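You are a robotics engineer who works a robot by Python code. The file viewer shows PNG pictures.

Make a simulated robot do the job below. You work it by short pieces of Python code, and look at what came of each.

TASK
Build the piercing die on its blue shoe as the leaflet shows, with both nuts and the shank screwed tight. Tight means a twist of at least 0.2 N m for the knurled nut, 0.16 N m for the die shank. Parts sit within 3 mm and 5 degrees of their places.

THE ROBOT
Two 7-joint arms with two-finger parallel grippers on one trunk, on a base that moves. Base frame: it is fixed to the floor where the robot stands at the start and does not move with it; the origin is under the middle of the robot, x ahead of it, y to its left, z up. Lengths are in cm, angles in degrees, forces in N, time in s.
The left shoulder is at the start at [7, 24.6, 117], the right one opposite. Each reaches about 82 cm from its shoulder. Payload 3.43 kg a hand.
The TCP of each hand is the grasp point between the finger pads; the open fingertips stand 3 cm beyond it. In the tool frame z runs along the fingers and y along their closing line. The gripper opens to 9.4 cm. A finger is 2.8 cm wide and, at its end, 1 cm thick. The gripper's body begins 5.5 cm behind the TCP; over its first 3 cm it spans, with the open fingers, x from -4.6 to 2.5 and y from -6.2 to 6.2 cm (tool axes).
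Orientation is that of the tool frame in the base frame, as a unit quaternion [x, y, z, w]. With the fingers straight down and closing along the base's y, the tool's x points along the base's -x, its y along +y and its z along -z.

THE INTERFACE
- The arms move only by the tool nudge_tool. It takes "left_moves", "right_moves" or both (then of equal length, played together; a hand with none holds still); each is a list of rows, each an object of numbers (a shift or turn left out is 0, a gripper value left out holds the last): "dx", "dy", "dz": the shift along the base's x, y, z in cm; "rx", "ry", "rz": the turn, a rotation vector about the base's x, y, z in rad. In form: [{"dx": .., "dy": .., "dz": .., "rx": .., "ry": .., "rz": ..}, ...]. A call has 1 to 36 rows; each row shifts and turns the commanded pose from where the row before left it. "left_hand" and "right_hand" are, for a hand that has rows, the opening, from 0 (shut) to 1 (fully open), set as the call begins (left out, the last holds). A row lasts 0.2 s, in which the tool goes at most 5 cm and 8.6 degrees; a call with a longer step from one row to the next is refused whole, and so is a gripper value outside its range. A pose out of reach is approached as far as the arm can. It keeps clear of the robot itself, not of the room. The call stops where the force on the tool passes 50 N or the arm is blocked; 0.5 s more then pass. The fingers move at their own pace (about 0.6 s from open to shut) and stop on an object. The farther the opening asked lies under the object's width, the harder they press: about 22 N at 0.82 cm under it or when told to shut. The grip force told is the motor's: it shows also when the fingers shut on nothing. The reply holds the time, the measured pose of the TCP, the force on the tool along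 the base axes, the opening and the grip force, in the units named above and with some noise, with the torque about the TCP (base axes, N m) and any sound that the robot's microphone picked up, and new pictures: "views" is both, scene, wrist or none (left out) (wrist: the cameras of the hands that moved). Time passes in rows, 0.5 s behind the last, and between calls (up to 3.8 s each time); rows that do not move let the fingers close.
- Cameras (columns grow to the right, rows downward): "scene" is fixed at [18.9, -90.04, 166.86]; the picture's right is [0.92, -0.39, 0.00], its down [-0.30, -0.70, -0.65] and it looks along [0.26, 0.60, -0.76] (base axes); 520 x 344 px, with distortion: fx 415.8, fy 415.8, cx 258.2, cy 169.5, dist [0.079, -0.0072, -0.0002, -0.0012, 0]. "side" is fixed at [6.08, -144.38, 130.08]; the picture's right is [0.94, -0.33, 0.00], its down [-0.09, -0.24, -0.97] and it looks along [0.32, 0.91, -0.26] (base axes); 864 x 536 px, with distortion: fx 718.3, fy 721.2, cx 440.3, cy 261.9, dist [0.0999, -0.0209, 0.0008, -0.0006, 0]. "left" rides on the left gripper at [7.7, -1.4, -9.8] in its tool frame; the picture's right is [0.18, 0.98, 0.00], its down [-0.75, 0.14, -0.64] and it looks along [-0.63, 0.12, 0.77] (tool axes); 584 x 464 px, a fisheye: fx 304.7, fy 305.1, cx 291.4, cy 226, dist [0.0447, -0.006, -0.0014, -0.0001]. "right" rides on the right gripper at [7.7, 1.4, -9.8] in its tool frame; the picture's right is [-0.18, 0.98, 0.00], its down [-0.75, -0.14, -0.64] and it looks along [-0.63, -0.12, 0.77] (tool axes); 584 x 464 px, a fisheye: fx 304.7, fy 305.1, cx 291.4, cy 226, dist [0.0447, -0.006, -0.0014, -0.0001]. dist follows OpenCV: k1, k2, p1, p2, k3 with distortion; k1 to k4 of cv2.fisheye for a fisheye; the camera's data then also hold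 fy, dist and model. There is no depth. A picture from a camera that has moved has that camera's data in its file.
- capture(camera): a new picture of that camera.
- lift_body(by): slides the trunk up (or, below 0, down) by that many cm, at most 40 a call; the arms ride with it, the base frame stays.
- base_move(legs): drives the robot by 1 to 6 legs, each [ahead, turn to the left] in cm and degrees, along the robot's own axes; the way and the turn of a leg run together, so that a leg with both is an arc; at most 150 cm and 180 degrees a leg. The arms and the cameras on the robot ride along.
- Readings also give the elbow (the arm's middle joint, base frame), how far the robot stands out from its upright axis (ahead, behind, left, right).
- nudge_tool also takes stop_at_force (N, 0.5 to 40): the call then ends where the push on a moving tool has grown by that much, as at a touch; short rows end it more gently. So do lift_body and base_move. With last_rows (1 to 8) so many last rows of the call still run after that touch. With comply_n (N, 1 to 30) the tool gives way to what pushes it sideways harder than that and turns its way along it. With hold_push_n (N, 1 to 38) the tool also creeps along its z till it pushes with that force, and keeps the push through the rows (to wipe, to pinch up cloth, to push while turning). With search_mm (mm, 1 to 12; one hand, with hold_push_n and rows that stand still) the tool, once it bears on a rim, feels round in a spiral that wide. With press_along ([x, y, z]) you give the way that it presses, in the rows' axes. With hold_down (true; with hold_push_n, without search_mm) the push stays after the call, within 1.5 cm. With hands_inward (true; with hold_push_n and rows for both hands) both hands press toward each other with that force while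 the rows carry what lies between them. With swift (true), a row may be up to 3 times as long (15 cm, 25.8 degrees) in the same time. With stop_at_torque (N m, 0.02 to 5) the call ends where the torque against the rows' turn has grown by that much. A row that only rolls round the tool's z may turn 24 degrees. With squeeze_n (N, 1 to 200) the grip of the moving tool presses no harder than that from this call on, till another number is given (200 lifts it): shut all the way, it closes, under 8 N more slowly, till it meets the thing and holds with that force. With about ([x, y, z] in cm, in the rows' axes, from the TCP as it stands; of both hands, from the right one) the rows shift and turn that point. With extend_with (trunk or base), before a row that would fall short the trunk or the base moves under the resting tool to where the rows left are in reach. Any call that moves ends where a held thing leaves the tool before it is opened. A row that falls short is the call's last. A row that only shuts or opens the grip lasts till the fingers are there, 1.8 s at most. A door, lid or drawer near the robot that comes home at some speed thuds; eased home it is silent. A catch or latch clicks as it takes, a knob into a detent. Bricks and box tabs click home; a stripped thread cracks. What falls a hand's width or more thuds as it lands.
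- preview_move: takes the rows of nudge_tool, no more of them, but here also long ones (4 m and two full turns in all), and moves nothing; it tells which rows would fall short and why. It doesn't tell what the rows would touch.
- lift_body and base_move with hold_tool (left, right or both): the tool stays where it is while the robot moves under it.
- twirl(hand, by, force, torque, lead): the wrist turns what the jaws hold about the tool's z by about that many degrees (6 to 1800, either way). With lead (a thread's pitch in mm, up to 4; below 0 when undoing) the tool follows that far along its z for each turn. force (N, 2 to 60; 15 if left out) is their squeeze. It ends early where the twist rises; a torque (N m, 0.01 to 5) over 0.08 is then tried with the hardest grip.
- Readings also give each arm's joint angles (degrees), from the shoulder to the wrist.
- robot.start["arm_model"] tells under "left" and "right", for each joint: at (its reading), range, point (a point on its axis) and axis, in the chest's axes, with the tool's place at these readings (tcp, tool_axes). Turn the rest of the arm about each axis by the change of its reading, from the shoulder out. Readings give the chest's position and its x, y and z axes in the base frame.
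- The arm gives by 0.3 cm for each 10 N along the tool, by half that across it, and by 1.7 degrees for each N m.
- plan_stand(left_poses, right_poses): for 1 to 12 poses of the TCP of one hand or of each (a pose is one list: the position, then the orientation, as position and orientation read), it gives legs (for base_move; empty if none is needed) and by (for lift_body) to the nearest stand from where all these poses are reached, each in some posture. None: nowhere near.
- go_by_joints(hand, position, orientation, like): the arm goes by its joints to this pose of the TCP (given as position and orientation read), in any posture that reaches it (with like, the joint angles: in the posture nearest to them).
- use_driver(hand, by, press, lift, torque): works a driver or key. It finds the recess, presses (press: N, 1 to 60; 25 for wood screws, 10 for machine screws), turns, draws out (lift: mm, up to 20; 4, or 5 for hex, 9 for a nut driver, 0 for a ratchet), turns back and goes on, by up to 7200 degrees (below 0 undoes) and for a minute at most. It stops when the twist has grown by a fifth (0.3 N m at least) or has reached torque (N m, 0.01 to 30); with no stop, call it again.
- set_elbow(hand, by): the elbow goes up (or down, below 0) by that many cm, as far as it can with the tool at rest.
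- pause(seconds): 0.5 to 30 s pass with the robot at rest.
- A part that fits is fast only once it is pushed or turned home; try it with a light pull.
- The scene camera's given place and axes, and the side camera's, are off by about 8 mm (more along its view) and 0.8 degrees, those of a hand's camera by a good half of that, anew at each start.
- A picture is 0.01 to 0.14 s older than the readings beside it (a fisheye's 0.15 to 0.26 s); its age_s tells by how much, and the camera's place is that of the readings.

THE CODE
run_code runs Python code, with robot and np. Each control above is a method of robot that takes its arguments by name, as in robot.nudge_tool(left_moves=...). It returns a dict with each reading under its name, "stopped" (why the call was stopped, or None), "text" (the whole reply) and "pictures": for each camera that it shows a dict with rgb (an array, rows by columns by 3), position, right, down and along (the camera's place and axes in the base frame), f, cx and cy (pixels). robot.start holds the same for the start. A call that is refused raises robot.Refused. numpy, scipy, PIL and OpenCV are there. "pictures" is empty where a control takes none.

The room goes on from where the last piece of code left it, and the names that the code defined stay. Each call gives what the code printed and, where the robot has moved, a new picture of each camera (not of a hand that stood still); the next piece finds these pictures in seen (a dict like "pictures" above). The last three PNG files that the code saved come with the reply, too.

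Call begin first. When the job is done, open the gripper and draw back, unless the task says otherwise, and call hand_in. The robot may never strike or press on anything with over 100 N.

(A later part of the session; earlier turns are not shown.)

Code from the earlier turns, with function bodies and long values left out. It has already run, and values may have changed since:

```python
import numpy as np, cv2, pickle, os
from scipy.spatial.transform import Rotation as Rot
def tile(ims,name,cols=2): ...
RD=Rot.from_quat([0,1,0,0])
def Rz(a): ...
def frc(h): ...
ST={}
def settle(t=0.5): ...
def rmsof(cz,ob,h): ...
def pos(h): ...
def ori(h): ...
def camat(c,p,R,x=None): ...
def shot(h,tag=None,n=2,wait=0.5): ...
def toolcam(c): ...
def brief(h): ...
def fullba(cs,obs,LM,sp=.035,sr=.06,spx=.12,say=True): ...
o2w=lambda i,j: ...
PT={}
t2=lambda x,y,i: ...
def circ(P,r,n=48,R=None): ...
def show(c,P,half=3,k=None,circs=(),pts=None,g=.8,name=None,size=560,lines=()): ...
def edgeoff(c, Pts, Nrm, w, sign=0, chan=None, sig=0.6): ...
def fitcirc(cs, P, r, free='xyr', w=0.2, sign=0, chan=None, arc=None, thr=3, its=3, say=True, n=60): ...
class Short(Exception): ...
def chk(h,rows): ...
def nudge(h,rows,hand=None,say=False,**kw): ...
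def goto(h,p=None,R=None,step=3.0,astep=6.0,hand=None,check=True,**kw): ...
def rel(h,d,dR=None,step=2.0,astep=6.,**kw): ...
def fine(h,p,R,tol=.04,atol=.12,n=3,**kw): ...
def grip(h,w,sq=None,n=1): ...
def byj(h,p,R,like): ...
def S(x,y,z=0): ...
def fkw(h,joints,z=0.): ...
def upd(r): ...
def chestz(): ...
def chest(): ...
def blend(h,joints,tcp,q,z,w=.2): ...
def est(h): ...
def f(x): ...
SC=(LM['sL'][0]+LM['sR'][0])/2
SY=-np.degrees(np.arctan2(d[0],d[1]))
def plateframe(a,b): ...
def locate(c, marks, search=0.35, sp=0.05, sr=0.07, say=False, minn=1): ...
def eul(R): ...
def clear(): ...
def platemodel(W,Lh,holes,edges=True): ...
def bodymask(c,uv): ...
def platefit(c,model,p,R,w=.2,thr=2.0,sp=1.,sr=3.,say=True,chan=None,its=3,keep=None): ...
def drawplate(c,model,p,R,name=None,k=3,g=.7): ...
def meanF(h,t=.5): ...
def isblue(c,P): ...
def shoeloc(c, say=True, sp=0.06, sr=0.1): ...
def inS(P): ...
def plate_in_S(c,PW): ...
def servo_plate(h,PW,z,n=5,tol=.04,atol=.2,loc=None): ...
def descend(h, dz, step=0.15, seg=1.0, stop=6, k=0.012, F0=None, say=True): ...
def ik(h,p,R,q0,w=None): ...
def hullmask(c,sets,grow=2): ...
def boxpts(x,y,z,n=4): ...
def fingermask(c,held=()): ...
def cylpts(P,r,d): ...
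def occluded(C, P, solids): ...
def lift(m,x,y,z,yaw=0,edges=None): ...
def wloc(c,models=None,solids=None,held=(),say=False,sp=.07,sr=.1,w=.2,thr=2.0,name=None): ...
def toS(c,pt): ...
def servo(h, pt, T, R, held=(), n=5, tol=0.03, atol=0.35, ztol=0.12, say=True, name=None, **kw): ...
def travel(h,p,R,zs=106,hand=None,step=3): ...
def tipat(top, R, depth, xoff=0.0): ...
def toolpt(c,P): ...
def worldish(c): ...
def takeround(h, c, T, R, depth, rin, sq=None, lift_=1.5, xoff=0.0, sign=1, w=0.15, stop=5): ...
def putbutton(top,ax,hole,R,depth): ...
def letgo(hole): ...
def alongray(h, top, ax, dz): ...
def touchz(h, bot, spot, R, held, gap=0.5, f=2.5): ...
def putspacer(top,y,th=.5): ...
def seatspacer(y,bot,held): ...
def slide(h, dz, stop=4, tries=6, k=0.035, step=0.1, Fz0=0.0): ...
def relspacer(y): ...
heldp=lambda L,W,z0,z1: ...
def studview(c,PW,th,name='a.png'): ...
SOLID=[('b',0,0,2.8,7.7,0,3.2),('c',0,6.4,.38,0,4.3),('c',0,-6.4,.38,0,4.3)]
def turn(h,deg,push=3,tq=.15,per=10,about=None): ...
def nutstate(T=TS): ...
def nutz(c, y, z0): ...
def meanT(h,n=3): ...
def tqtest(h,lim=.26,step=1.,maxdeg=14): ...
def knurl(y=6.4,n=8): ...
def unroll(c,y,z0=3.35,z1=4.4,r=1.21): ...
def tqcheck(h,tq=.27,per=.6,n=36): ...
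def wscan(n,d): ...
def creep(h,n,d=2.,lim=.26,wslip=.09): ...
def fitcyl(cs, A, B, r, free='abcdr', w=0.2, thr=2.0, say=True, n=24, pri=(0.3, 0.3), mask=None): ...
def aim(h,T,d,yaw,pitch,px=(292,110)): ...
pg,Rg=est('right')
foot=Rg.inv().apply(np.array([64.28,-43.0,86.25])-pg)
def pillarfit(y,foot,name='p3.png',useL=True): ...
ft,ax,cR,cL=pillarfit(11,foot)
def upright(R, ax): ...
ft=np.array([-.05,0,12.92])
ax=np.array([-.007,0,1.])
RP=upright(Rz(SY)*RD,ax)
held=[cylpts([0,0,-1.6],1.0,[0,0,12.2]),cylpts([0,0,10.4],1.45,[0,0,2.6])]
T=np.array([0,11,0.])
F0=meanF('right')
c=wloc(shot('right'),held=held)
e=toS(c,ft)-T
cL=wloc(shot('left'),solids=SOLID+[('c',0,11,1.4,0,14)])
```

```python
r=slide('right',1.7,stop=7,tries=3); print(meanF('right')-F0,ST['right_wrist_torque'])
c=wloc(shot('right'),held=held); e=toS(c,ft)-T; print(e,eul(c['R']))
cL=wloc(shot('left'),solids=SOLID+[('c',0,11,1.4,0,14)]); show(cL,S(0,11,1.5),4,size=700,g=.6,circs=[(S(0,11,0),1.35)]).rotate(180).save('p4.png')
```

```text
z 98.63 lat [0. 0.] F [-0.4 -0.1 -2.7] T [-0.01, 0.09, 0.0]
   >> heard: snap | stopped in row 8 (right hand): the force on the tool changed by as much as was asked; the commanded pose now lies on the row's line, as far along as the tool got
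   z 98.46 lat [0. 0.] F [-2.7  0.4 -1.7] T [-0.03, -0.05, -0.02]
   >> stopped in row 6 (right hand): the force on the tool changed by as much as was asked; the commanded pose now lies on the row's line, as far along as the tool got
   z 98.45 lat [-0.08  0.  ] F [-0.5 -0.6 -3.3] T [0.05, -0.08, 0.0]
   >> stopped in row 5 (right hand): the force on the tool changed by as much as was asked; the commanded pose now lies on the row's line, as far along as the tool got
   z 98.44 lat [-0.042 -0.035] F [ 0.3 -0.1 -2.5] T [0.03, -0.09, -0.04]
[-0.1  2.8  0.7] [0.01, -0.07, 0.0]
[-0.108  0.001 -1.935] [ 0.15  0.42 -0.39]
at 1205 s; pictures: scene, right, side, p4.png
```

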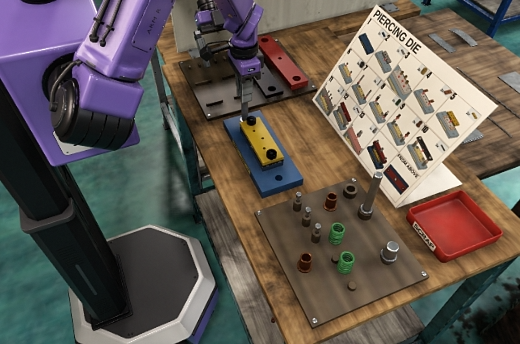

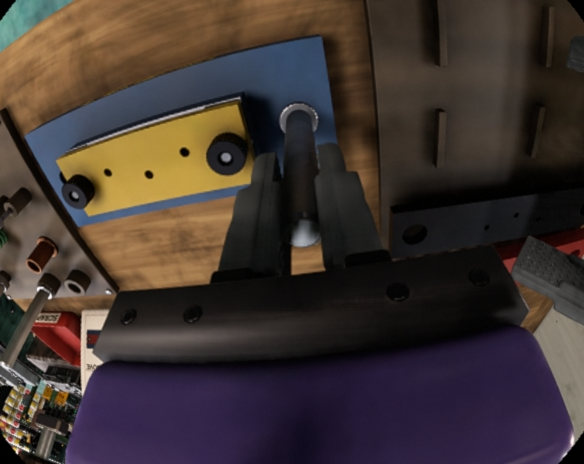

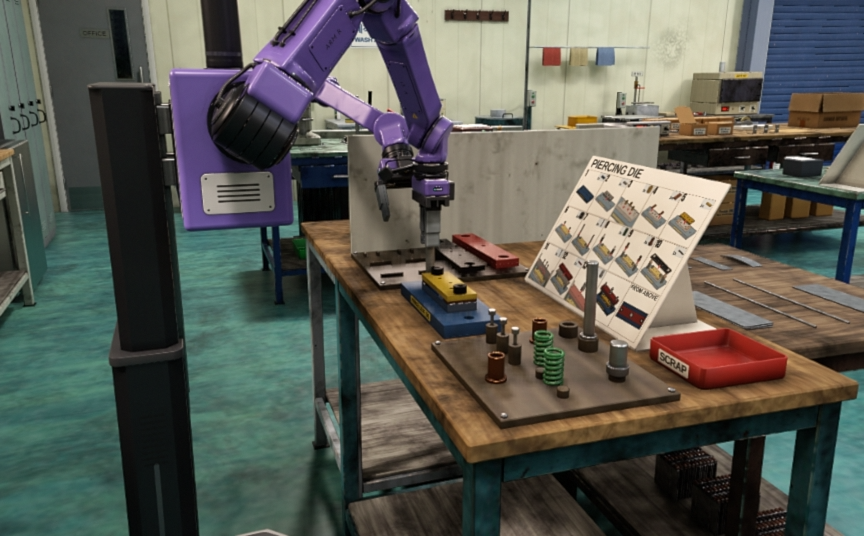

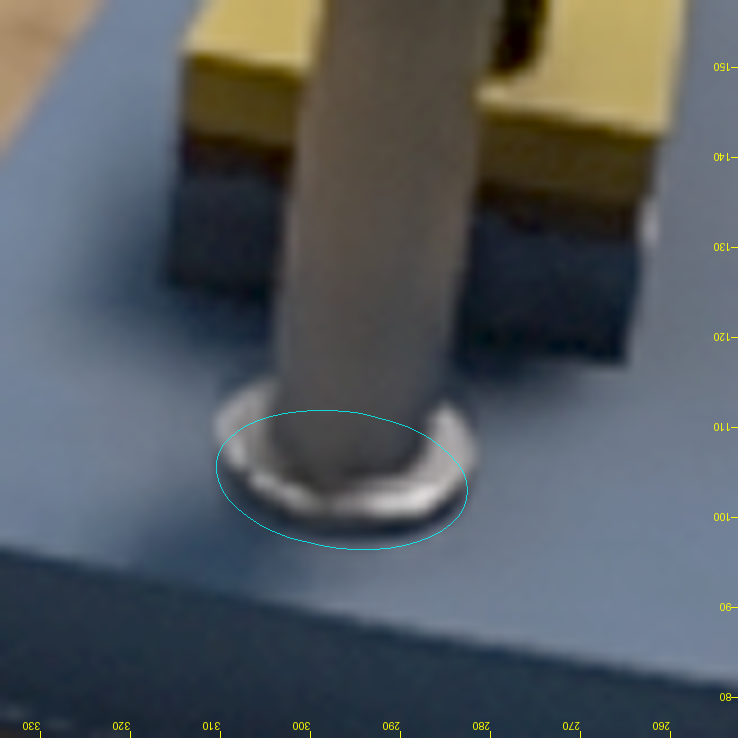

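```python
import glob,os
fs=sorted(glob.glob('lib*.py'),key=lambda s:int(''.join(ch for ch in s if ch.isdigit()) or 0))
F0=meanF('right'); print(F0,pos('right'))
for i in range(4):
    rel('right',[0,0,.06]); F=meanF('right'); print(pos('right'),F)
    if F[2]-F0[2]<-9: break
```

```text
[-0.4  3.  -2.3] [ 50.447 -10.931  98.526]
[ 50.447 -10.931  98.526] [-0.2  2.1 -3.4]
[ 50.425 -10.96   98.541] [-0.7  1.8 -6.1]
[ 50.425 -10.96   98.541] [-0.5  3.  -5.8]
[ 50.425 -10.96   98.541] [-0.6  3.  -7.9]
at 1209 s; pictures: scene, side
```

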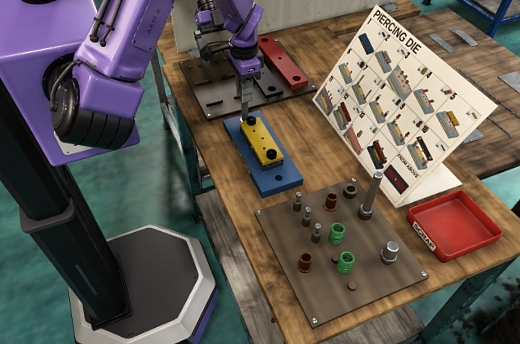

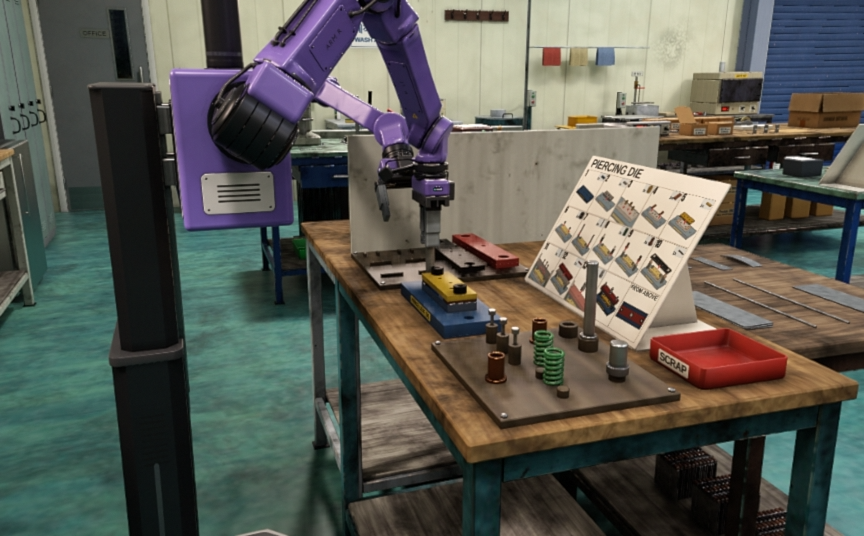

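```python
for i in range(8):
    rel('right',[0,0,-.08]); F=meanF('right'); print(pos('right'),F)
    if F[2]>6: break
rel('right',[0,0,.12]); print(meanF('right'))
grip('right',3.2); brief('right')
r=rel('right',[0,0,6],step=1,stop_at_force=5); brief('right')
SOLID+= [('c',0,11,.9,0,12.6),('c',0,11,1.35,0,.55)]
cL=wloc(shot('left'),say=True)
show(cL,S(0,11,3),5,size=800,g=.6,circs=[(S(0,11,0),1.35),(S(0,11,.5),1.35)]).rotate(180).save('q1.png')
```

```text
[ 50.425 -10.96   98.541] [-0.5  2.  -9.1]
[ 50.425 -10.96   98.544] [-1.7  2.7 -5.6]
[ 50.447 -10.931  98.526] [ 0.   2.2 -2.2]
[ 50.428 -10.928  98.5  ] [0.1 2.2 0.7]
[ 50.468 -10.918  98.53 ] [-0.2  2.   3.2]
[ 50.469 -10.974  98.479] [0.  2.8 6.3]
[0.1 1.1 2.8]
right p [ 50.48  -11.047  98.576] e [-0.05  0.35 -0.53] F [ 0.6  0.3 -0.6] T [-0.01, 0.0, 0.03] w 3.15 g 0.0 J [144.6, -12.3, 32.4, 107.3, -3.8, -44.0, 57.6] elb z 142.01 ch 121.03
right p [ 50.415 -10.992 104.373] e [ 0.02  0.42 -0.57] F [ 1.2 -0.6 -0.8] T [-0.02, 0.0, -0.01] w 3.15 g 0.1 J [151.5, -8.1, 35.1, 107.5, 0.5, -53.3, 59.2] elb z 144.93 ch 121.03
   wloc n 325 mad px 0.14 corr [-0.002 -0.12  -0.     0.138 -0.179  0.082] sd [0.023 0.018 0.022]
at 1219 s; pictures: scene, right, side, q1.png
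```

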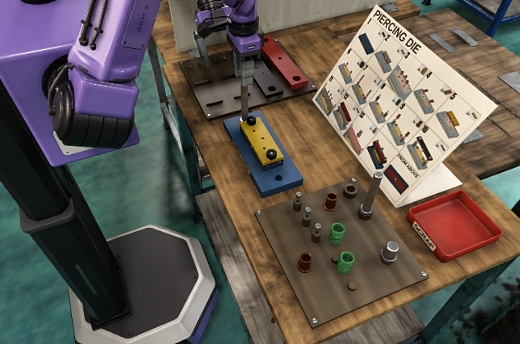

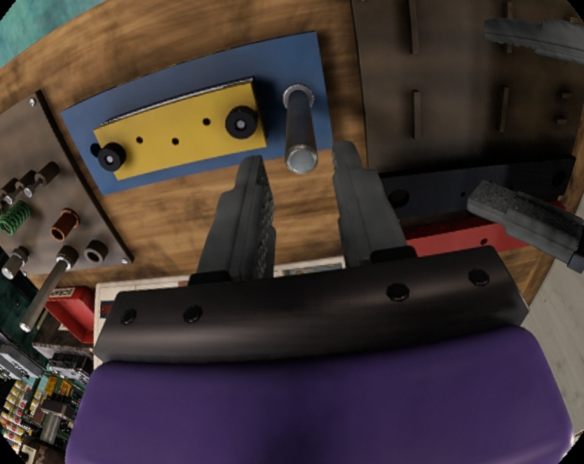

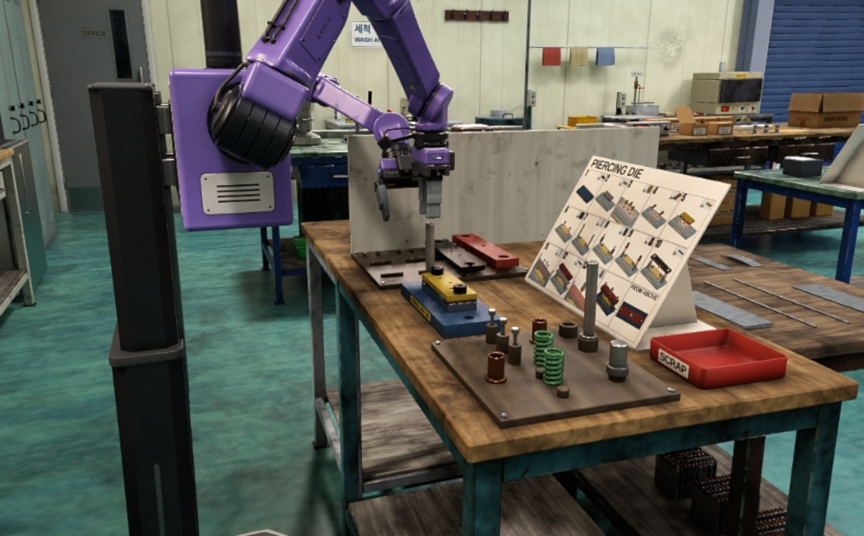

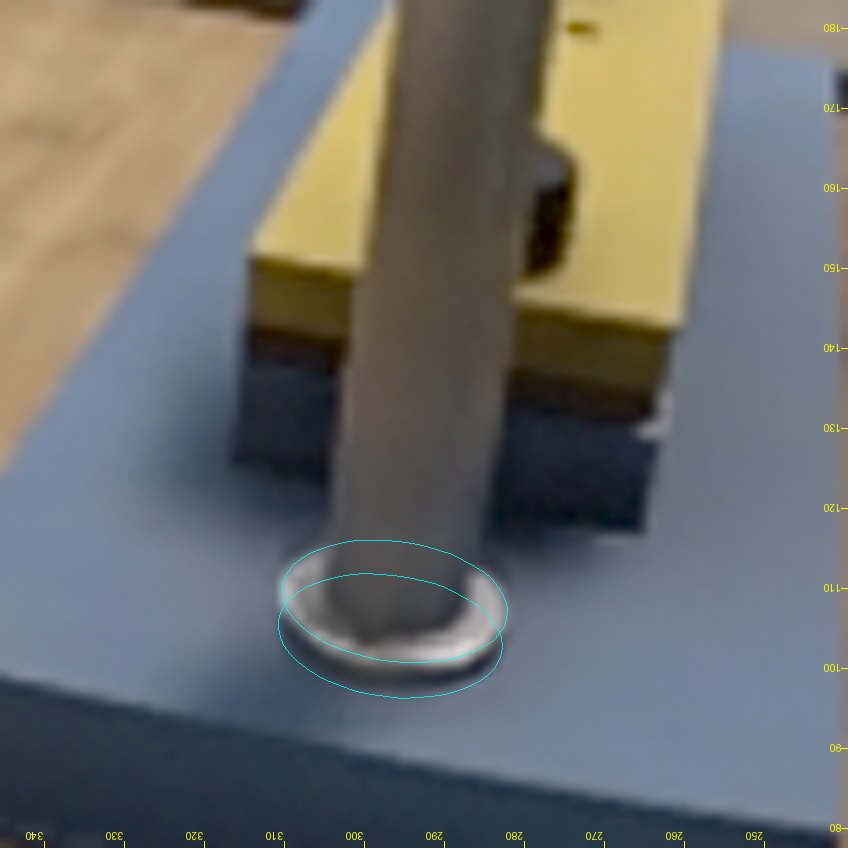

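```python
T2=np.array([64.23,-49.475,100.75])
travel('right',[T2[0],T2[1],105],RD,zs=108,hand=3.6/9.4); fine('right',[T2[0],T2[1],105],RD); brief('right')
c=shot('right')
a,b,r_=fitcyl([c],T2-[0,0,9.5],T2-[0,0,.6],.89,mask=fingermask,n=30)
show(c,T2-[0,0,3],4,size=800,g=.7,circs=[(T2,.89),(T2-[0,0,12.15],1.35)],name='q2.png');
```

```text
right p [ 64.233 -49.378 105.02 ] e [-0.11  0.15  0.03] F [ 0.   0.1 -0.3] T [0.0, 0.01, 0.02] w 3.57 g 0.0 J [141.3, 31.1, 6.3, 83.7, -13.4, -70.7, 22.2] elb z 138.47 ch 121.01
   cyl [ 64.201 -49.439  91.25 ] [ 64.038 -49.433 100.15 ] r 0.862 n 60 mad 0.009
at 1228 s; pictures: scene, right, side, q2.png
```

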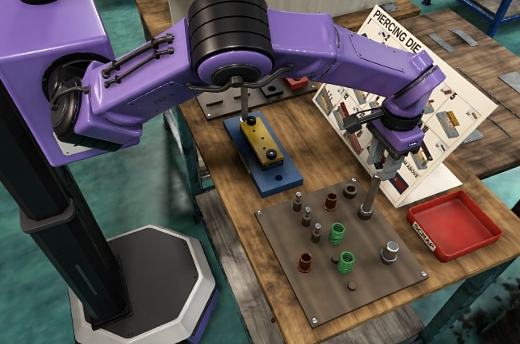

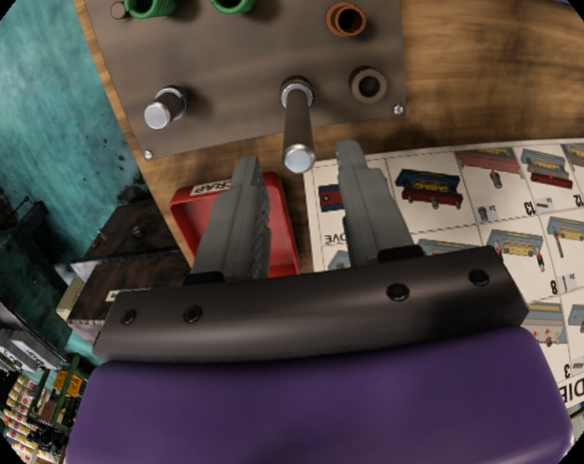

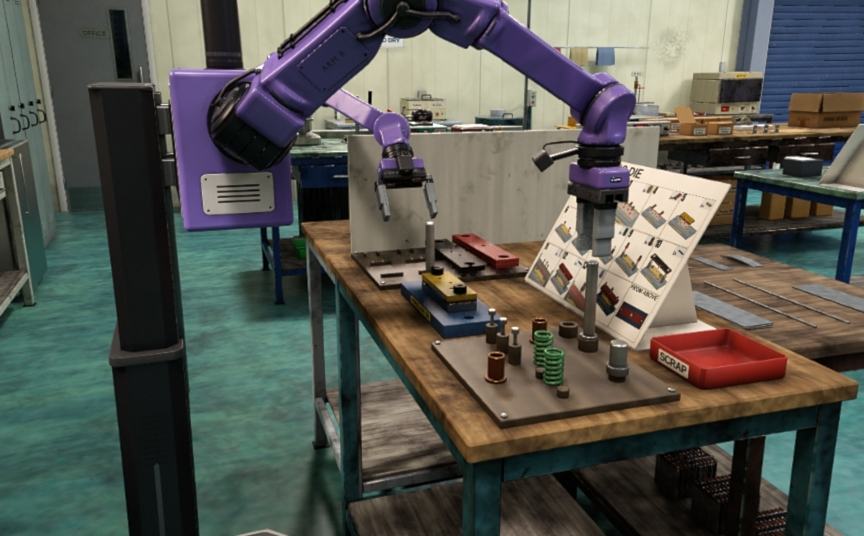

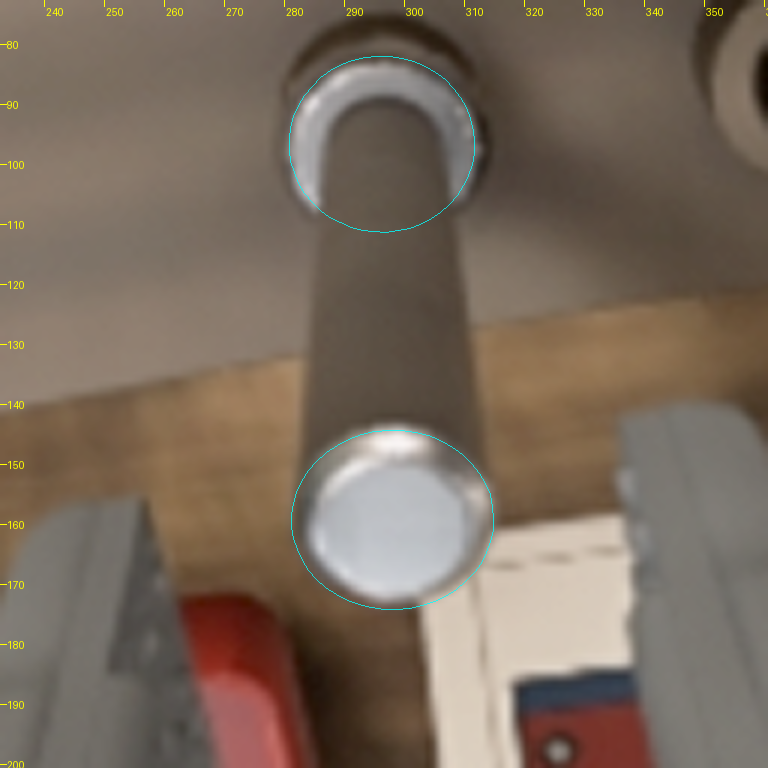

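```python
T2=np.array([64.23,-49.45,100.75])
r=rel('right',tipat(T2,RD,4.5)-c['p'],RD*c['R'].inv(),step=.6,stop_at_force=5); print(r['stopped']); brief('right')
settle(); pg,Rg=est('right'); print(pg,eul(Rg))
grip('right',0); brief('right')
r=rel('right',[0,0,1.0],step=.15,stop_at_force=9); brief('right')
r=rel('right',[0,0,2.5],step=.3,stop_at_force=9); brief('right')
c=shot('right')
foot=Rg.inv().apply(T2-[0,0,14.5]-pg); print(foot)
A=c['p']+c['R'].apply(foot-[0,0,3.2]); B=c['p']+c['R'].apply([0,0,3.6])
a,b,r_=fitcyl([c],A,B,.87,mask=fingermask,n=30)
print(toolpt(c,a),toolpt(c,b))
Fw=c['p']+c['R'].apply(foot)
show(c,Fw+[0,0,3],4,size=800,g=.7,circs=[(Fw+[0,0,2.38],1.3)],name='q3.png');
```

```text
None
right p [ 64.262 -49.556  99.355] e [ 0.34 -0.07  0.07] F [ 0.1 -0.3  0. ] T [-0.02, -0.05, -0.02] w 3.57 g 0.1 J [134.6, 31.6, 6.3, 83.6, -16.3, -62.4, 19.2] elb z 136.33 ch 121.01
[ 64.261 -49.533  99.388] [ 0.32 -0.15  0.03]
right p [ 64.186 -49.522  99.312] e [ 0.1  -0.46  0.08] F [-0.1  0.4  0.7] T [-0.02, 0.03, 0.0] w 1.78 g 22.3 J [135.0, 31.5, 6.0, 84.3, -16.9, -61.5, 19.3] elb z 136.43 ch 121.01
right p [ 64.235 -49.593 100.175] e [ 0.2 -0.4  0.1] F [-0.6  0.1 -2.6] T [0.08, 0.08, 0.04] w 1.78 g 21.8 J [136.0, 31.5, 5.9, 84.2, -16.2, -62.8, 19.4] elb z 136.61 ch 121.01
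right p [ 64.248 -49.561 102.725] e [ 0.14 -0.52  0.09] F [ 0.4 -0.3 -3.4] T [0.01, -0.01, 0.0] w 1.78 g 22.6 J [139.3, 32.0, 6.4, 84.4, -15.7, -66.8, 21.2] elb z 137.66 ch 120.78
[ 0.066  0.01  13.139]
   cyl [ 64.262 -49.478  92.82 ] [ 64.162 -49.507  99.159] r 0.879 n 43 mad 0.007
[0.064 0.023 9.939] [0.106 0.009 3.599]
at 1237 s; pictures: scene, right, side, q3.png
```

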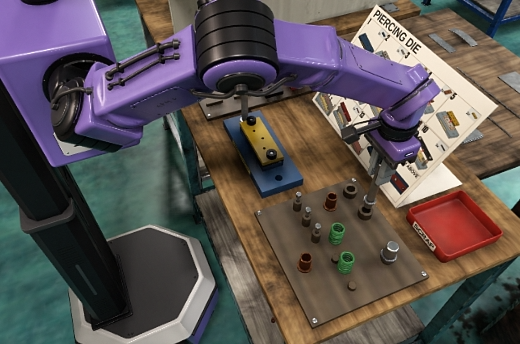

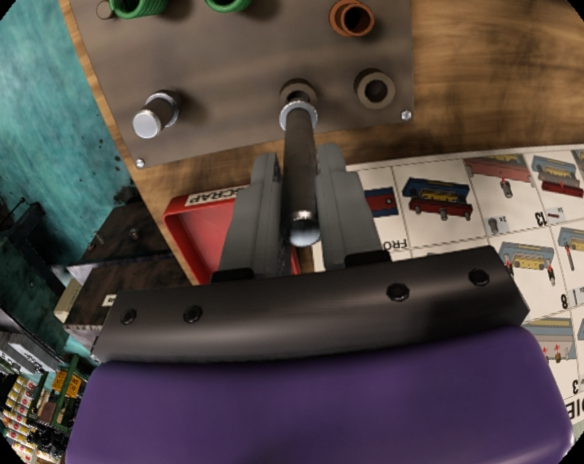

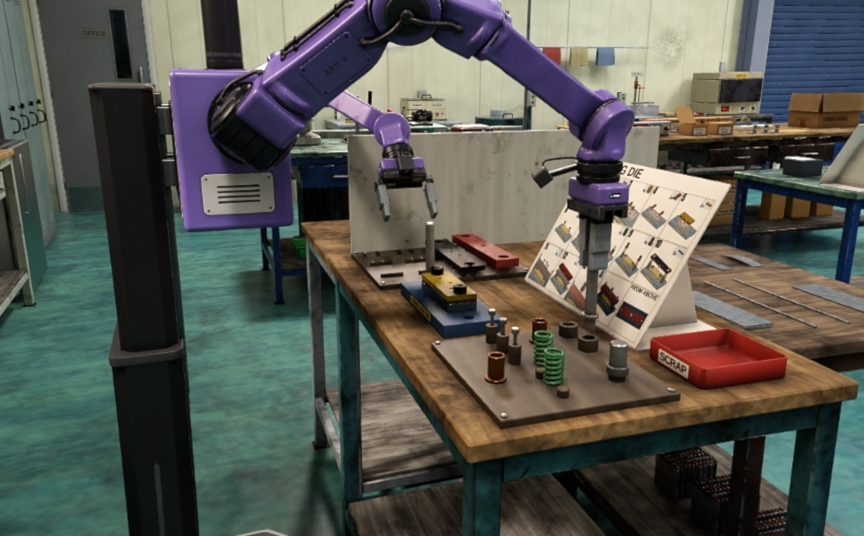

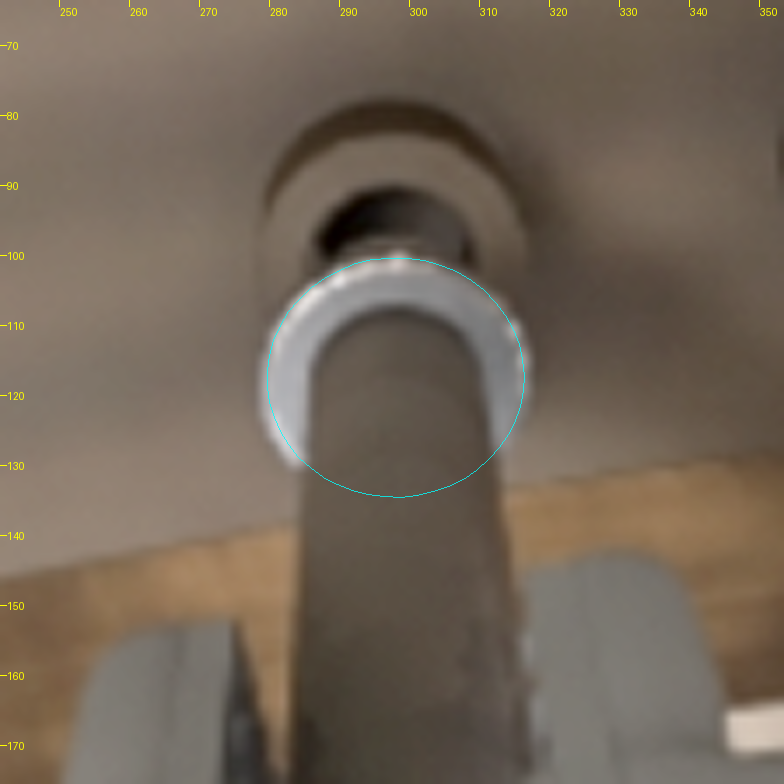

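```python
ax=Rg.inv().apply([0,0,-1]); ax=np.array([ax[0],0,ax[2]]); print(ax)
foot=np.array([.05,.01,13.1])
held=[cylpts([0,0,-1.6],1.0,[0,0,12.3]),cylpts([0,0,10.5],1.45,[0,0,2.6])]
Rp=upright(Rz(SY)*RD,ax); print(eul(Rp))
travel('right',S(-3.6,-11.5,1.5)-Rp.apply(foot),Rp,zs=108); brief('right')
dz=touchz('right',foot,np.array([-3.6,-11.5,0]),Rp,held); print(dz)
c=shot('right')
```

```text
[0.003 0.    1.   ]
[ 0.   -0.15 -0.39]
right p [ 46.757 -33.371 102.219] e [ 0.01 -0.04 -0.53] F [ 0.6  0.  -3.6] T [0.01, 0.01, 0.03] w 1.78 g 21.4 J [160.2, 32.2, 12.8, 132.8, -38.4, -52.9, 59.3] elb z 143.45 ch 120.99
   >> stopped in row 15 (right hand): the force on the tool changed by as much as was asked; the commanded pose now lies on the row's line, as far along as the tool got
   touch [ 0.051  0.059 -0.122] F [ 0.8 -0.4  3.1]
0.12218437113095604
at 1251 s; pictures: scene, right, side
```

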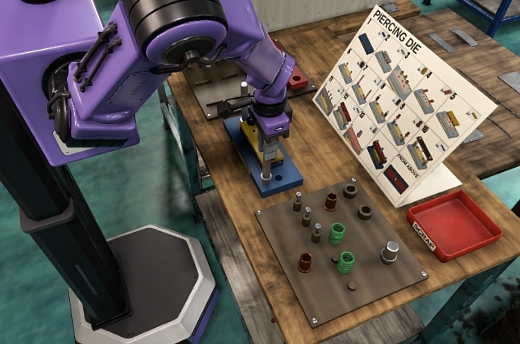

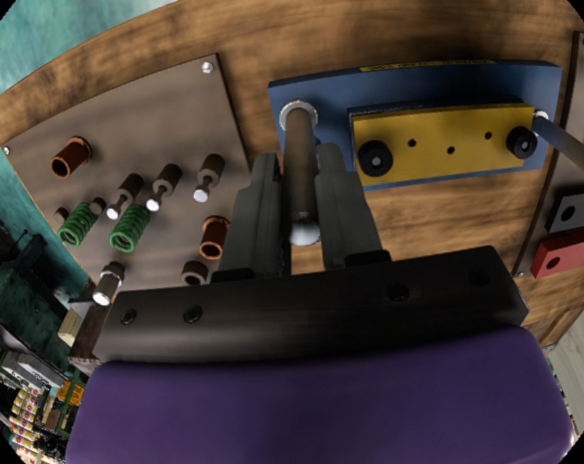

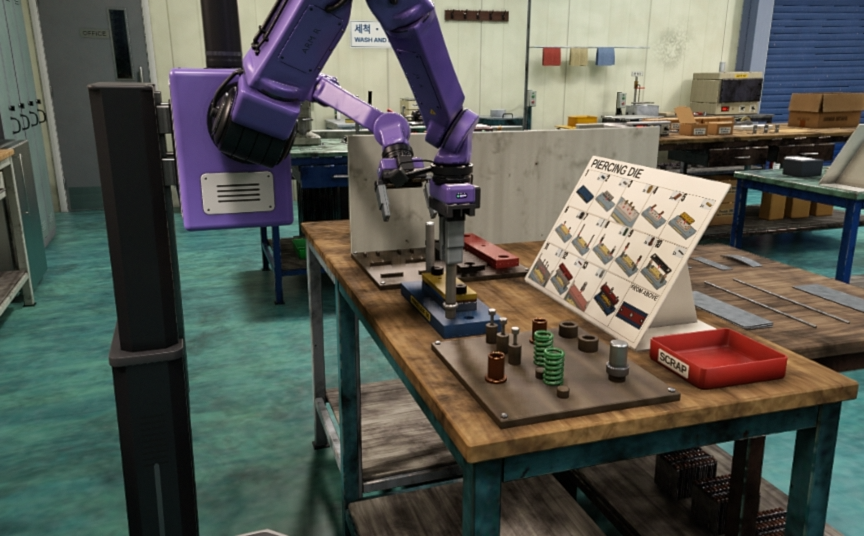

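```python
foot=np.array([.05,.01,12.98])
cR0=shot('right'); cL0=shot('left',wait=0)
f=toS(cR0,foot); sol=SOLID+[('c',f[0],f[1],.95,f[2],f[2]+14.5),('c',f[0],f[1],1.4,f[2]+1.9,f[2]+2.6)]
cR=wloc(cR0,solids=sol,say=True,held=held); cL=wloc(cL0,solids=sol,say=True)
A=cR['p']+cR['R'].apply(foot-[0,0,3.2]); B=cR['p']+cR['R'].apply([foot[0]*.3,0,3.6])
a,b,r_=fitcyl([cR,cL],A,B,.88,mask=fingermask,n=30)
print(toolpt(cR,a),toolpt(cR,b))
d=(a-b)/np.linalg.norm(a-b); F=a+d*3.2; print(toolpt(cR,F),np.degrees(d[:2]))
x=fitcirc([cR],F+[0,0,2.38],1.3,'xyr',.15,arc=(70,290)); print(toolpt(cR,x[:3]))
tile([show(cL,F+[0,0,4],6,size=800,g=.6,circs=[(F,.88),(F+[0,0,2.38],1.3)]).rotate(180),show(cR,F+[0,0,2],4,size=800,g=.6,circs=[(F,.88),(x[:3],x[3])])],'q4.png',2)
```

```text
wloc n 365 mad px 0.12 corr [ 0.025  0.015 -0.004 -0.051 -0.072  0.08 ] sd [0.013 0.011 0.016]
   wloc n 320 mad px 0.15 corr [ 0.006 -0.103  0.065  0.178 -0.147  0.087] sd [0.024 0.019 0.024]
   cyl [ 46.735 -33.329  91.305] [ 46.691 -33.315  97.485] r 0.885 n 81 mad 0.014
[0.078 0.017 9.78 ] [0.103 0.03  3.6  ]
[ 0.065  0.009 12.98 ] [ 0.403 -0.13 ]
   circle [ 46.791 -33.339  90.485   1.362] n 37 mad 0.010
[ 0.024  0.007 10.6  ]
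at 1252 s; pictures: scene, side, q4.png
```

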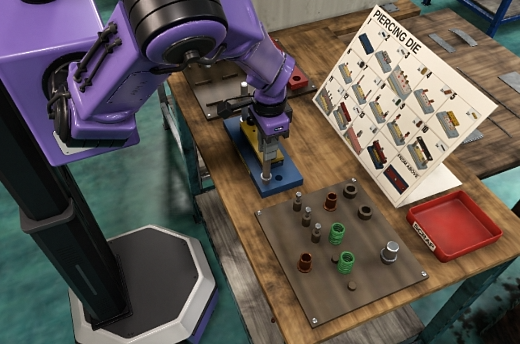

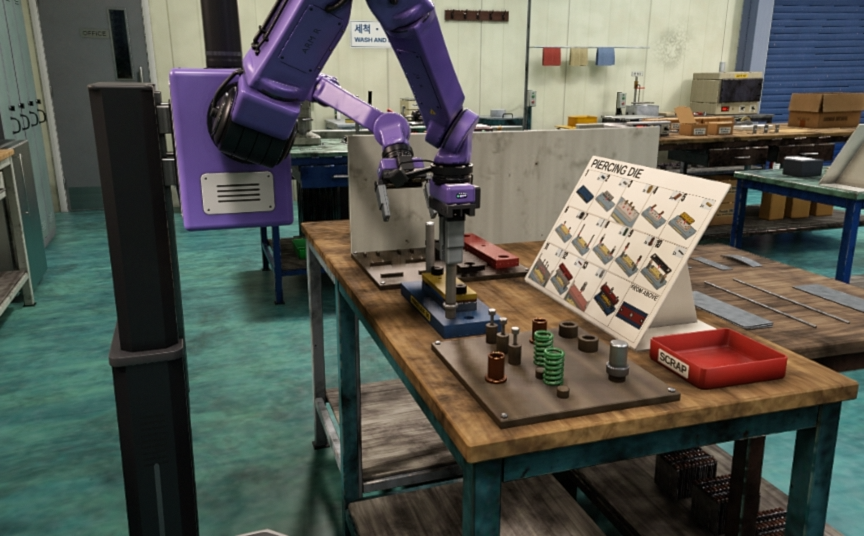

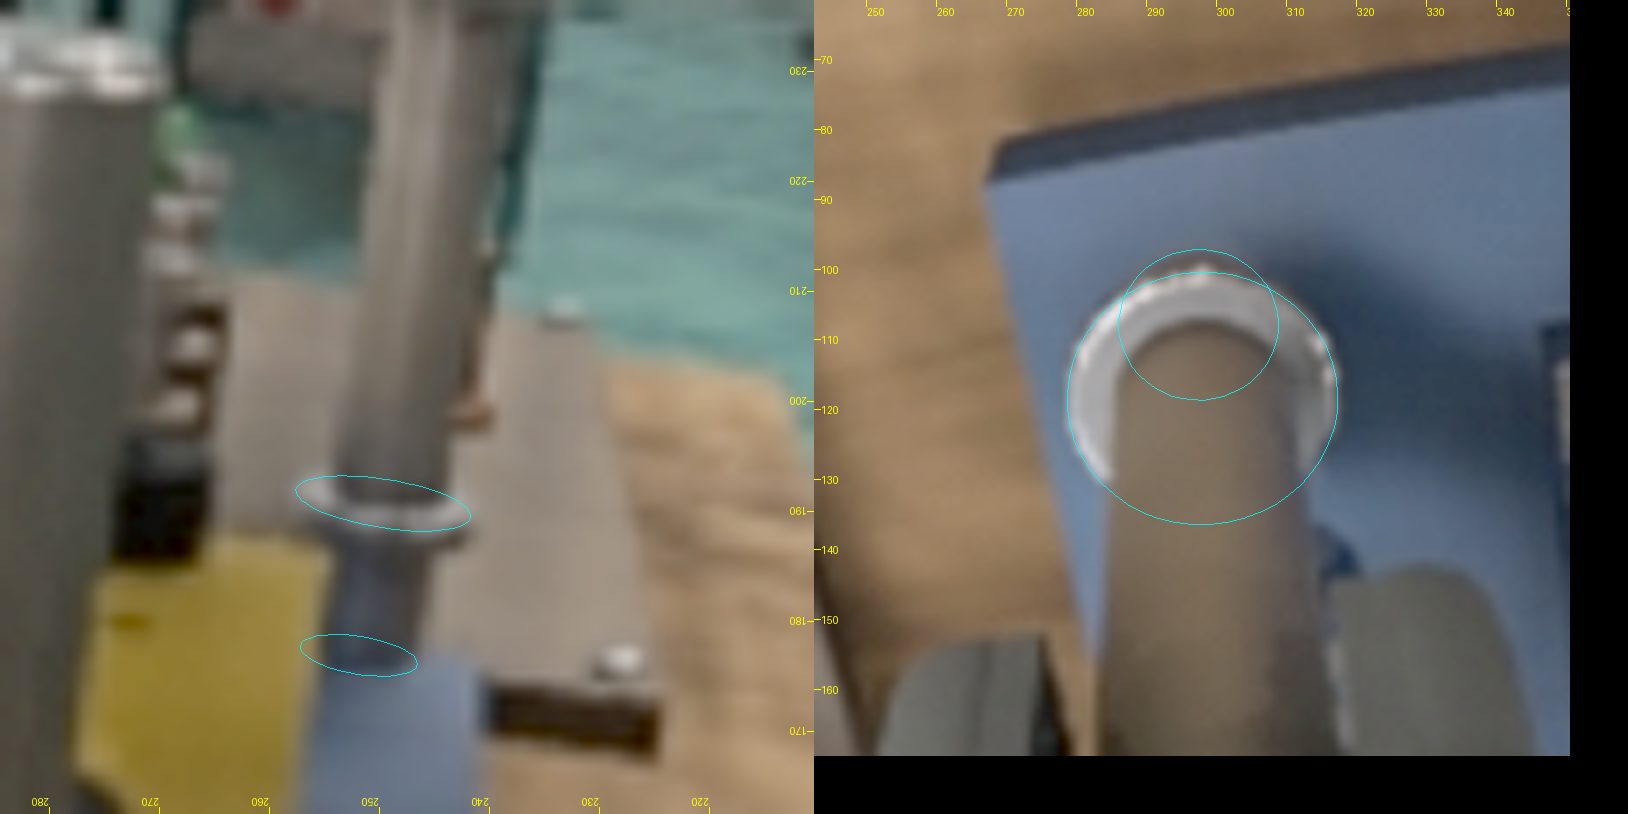

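```python
foot=np.array([.04,.01,12.98]); ax=np.array([-.001,0,1.]); Rp=upright(Rz(SY)*RD,ax)
goto('right',S(0,-11,.6)-Rp.apply(foot),Rp,step=1,stop_at_force=5)
c,e=servo('right',foot,[0,-11,.35],Rp,held=held,tol=.035,atol=.3)
F0=meanF('right'); z0=pos('right')[2]; print(F0,z0)
r=rel('right',[0,0,-1.0],step=.07,stop_at_force=4); brief('right')
c=wloc(shot('right'),held=held); print(toS(c,foot))
```

```text
err [0.101 0.085 0.273] ang [-0.02  0.26 -0.48] n 293 mad 0.11 corr [ 0.027 -0.015  0.011]
   err [-0.009  0.023  0.05 ] ang [-0.24 -0.23  0.03] n 290 mad 0.12 corr [0.073 0.003 0.047]
[ 1.  -1.  -2.8] 100.90776569263681
right p [ 50.416 -32.954  99.795] e [ 0.14  0.3  -0.46] F [ 1.4  2.  -2.5] T [0.18, -0.08, 0.03] w 1.78 g 22.2 J [150.3, 29.9, 15.8, 124.5, -39.0, -51.1, 57.4] elb z 141.86 ch 121.0
[  0.049 -11.025  -0.711]
at 1260 s; pictures: scene, right, side
```

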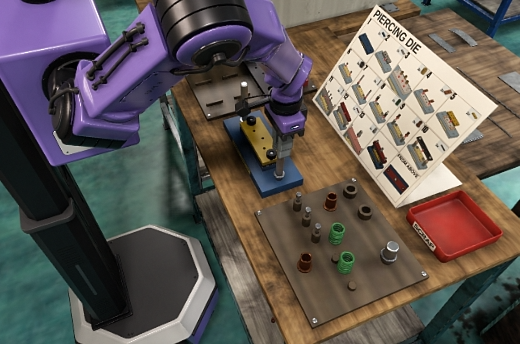

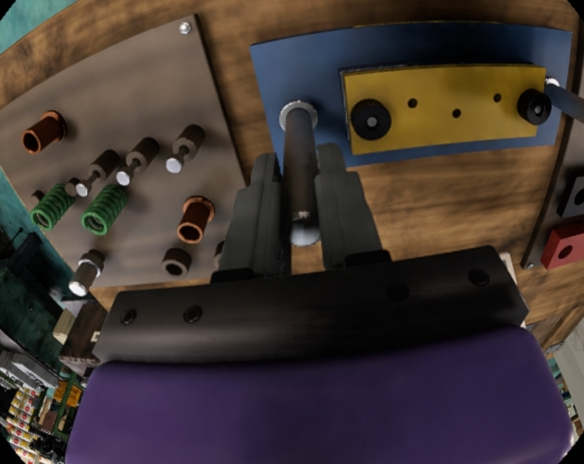

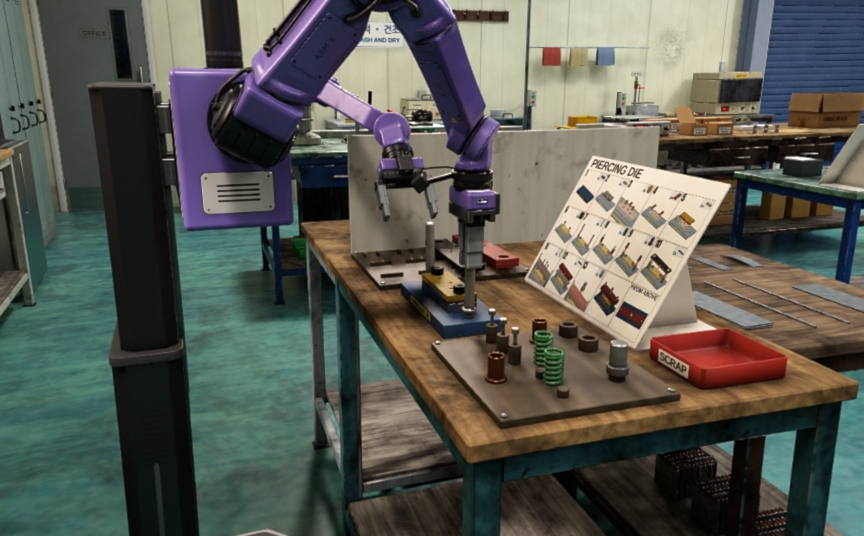

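```python
for i in range(5):
    F=meanF('right'); lat=np.where(np.abs(F[:2])>1.5,np.clip(F[:2]*.02,-.06,.06),0)
    r=rel('right',[lat[0],lat[1],-.45],step=.07,stop_at_force=7); 
    c=wloc(shot('right'),held=held); f=toS(c,foot); print(f,frc('right'))
    if f[2]<-1.86 and r['stopped']: break
    if frc('right')[2]>10: break
```

```text
[  0.049 -11.028  -1.08 ] [ 1.5  1.2 -2. ]
[  0.048 -11.028  -1.536] [ 1.  1. -2.]
[  0.045 -11.033  -1.894] [ 1.3  2.4 -2.2]
   >> heard: snap | stopped in row 6 (right hand): the force on the tool changed by as much as was asked; the commanded pose now lies on the row's line, as far along as the tool got
[ -0.023 -11.     -1.985] [-1.6  0.  -2.9]
at 1271 s; pictures: scene, right, side
```

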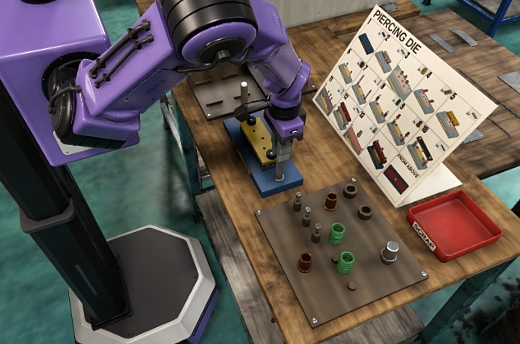

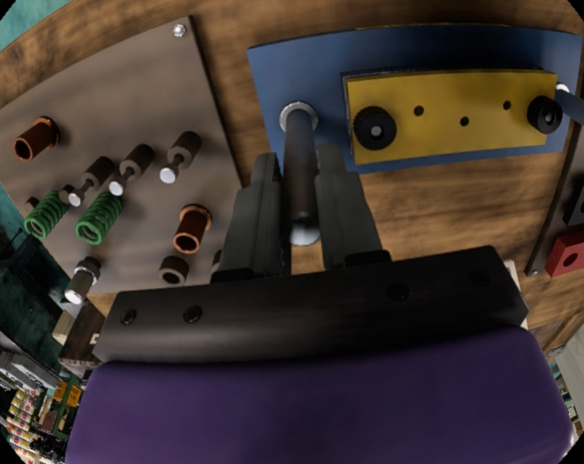

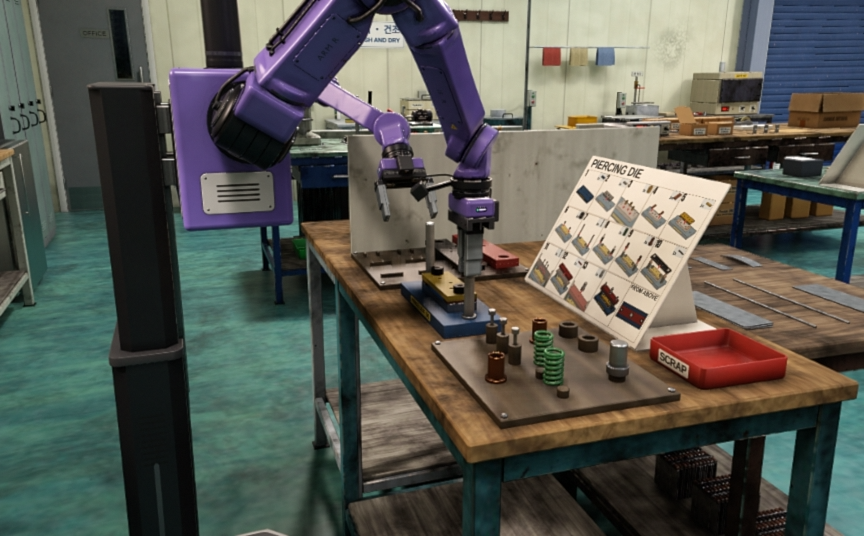

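```python
for i in range(6):
    rel('right',[0,0,-.08]); F=meanF('right')
    if F[2]>5: break
print('push',pos('right'),F)
for i in range(9):
    rel('right',[0,0,.08]); F=meanF('right')
    if F[2]<-7: break
print('pull',pos('right'),F)
for i in range(8):
    rel('right',[0,0,-.08]); F=meanF('right')
    if F[2]>2: break
print('push',pos('right'),F)
grip('right',4.2); r=rel('right',[0,0,7],step=1,stop_at_force=5); brief('right')
SOLID+= [('c',0,-11,.9,0,12.6),('c',0,-11,1.35,0,.45)]
c=wloc(shot('right'),say=True)
x=fitcirc([c],S(0,-11,.4),1.35,'xyr',.15,arc=(70,290)); print(inS(x[:3]))
im1=show(c,S(0,-11,5),5,size=700,g=.7,circs=[(S(0,-11,.4),1.35),(S(0,-11,12.5),.88)])
T=np.array(PT['spr1']); print(T)
travel('right',[T[0],T[1],97],RD,zs=106); c=shot('right')
im2=show(c,T-[0,0,2],4,size=700,g=.7,circs=[(T,1.02),(T,1.45)])
tile([im1,im2],'q5.png',2)
```

```text
push [ 50.322 -32.922  98.492] [-0.2  0.7  6.6]
pull [ 50.309 -32.93   98.501] [-1.9  2.7 -8.2]
push [ 50.339 -32.881  98.481] [-0.5 -0.7  2.6]
right p [ 50.413 -33.051 105.25 ] e [-0.06  0.12 -0.52] F [ 0.   0.1 -0.1] T [0.02, 0.0, 0.0] w 4.16 g 0.1 J [158.7, 31.4, 16.7, 124.4, -30.3, -60.5, 56.3] elb z 143.75 ch 121.0
   wloc n 295 mad px 0.09 corr [ 0.023  0.03   0.052  0.017 -0.186  0.098] sd [0.021 0.016 0.017]
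   circle [ 50.399 -32.948  87.975   1.342] n 35 mad 0.008
[  0.065 -11.024   0.4  ]
[ 54.582 -52.668  91.074]
at 1298 s; pictures: scene, right, side, q5.png
```

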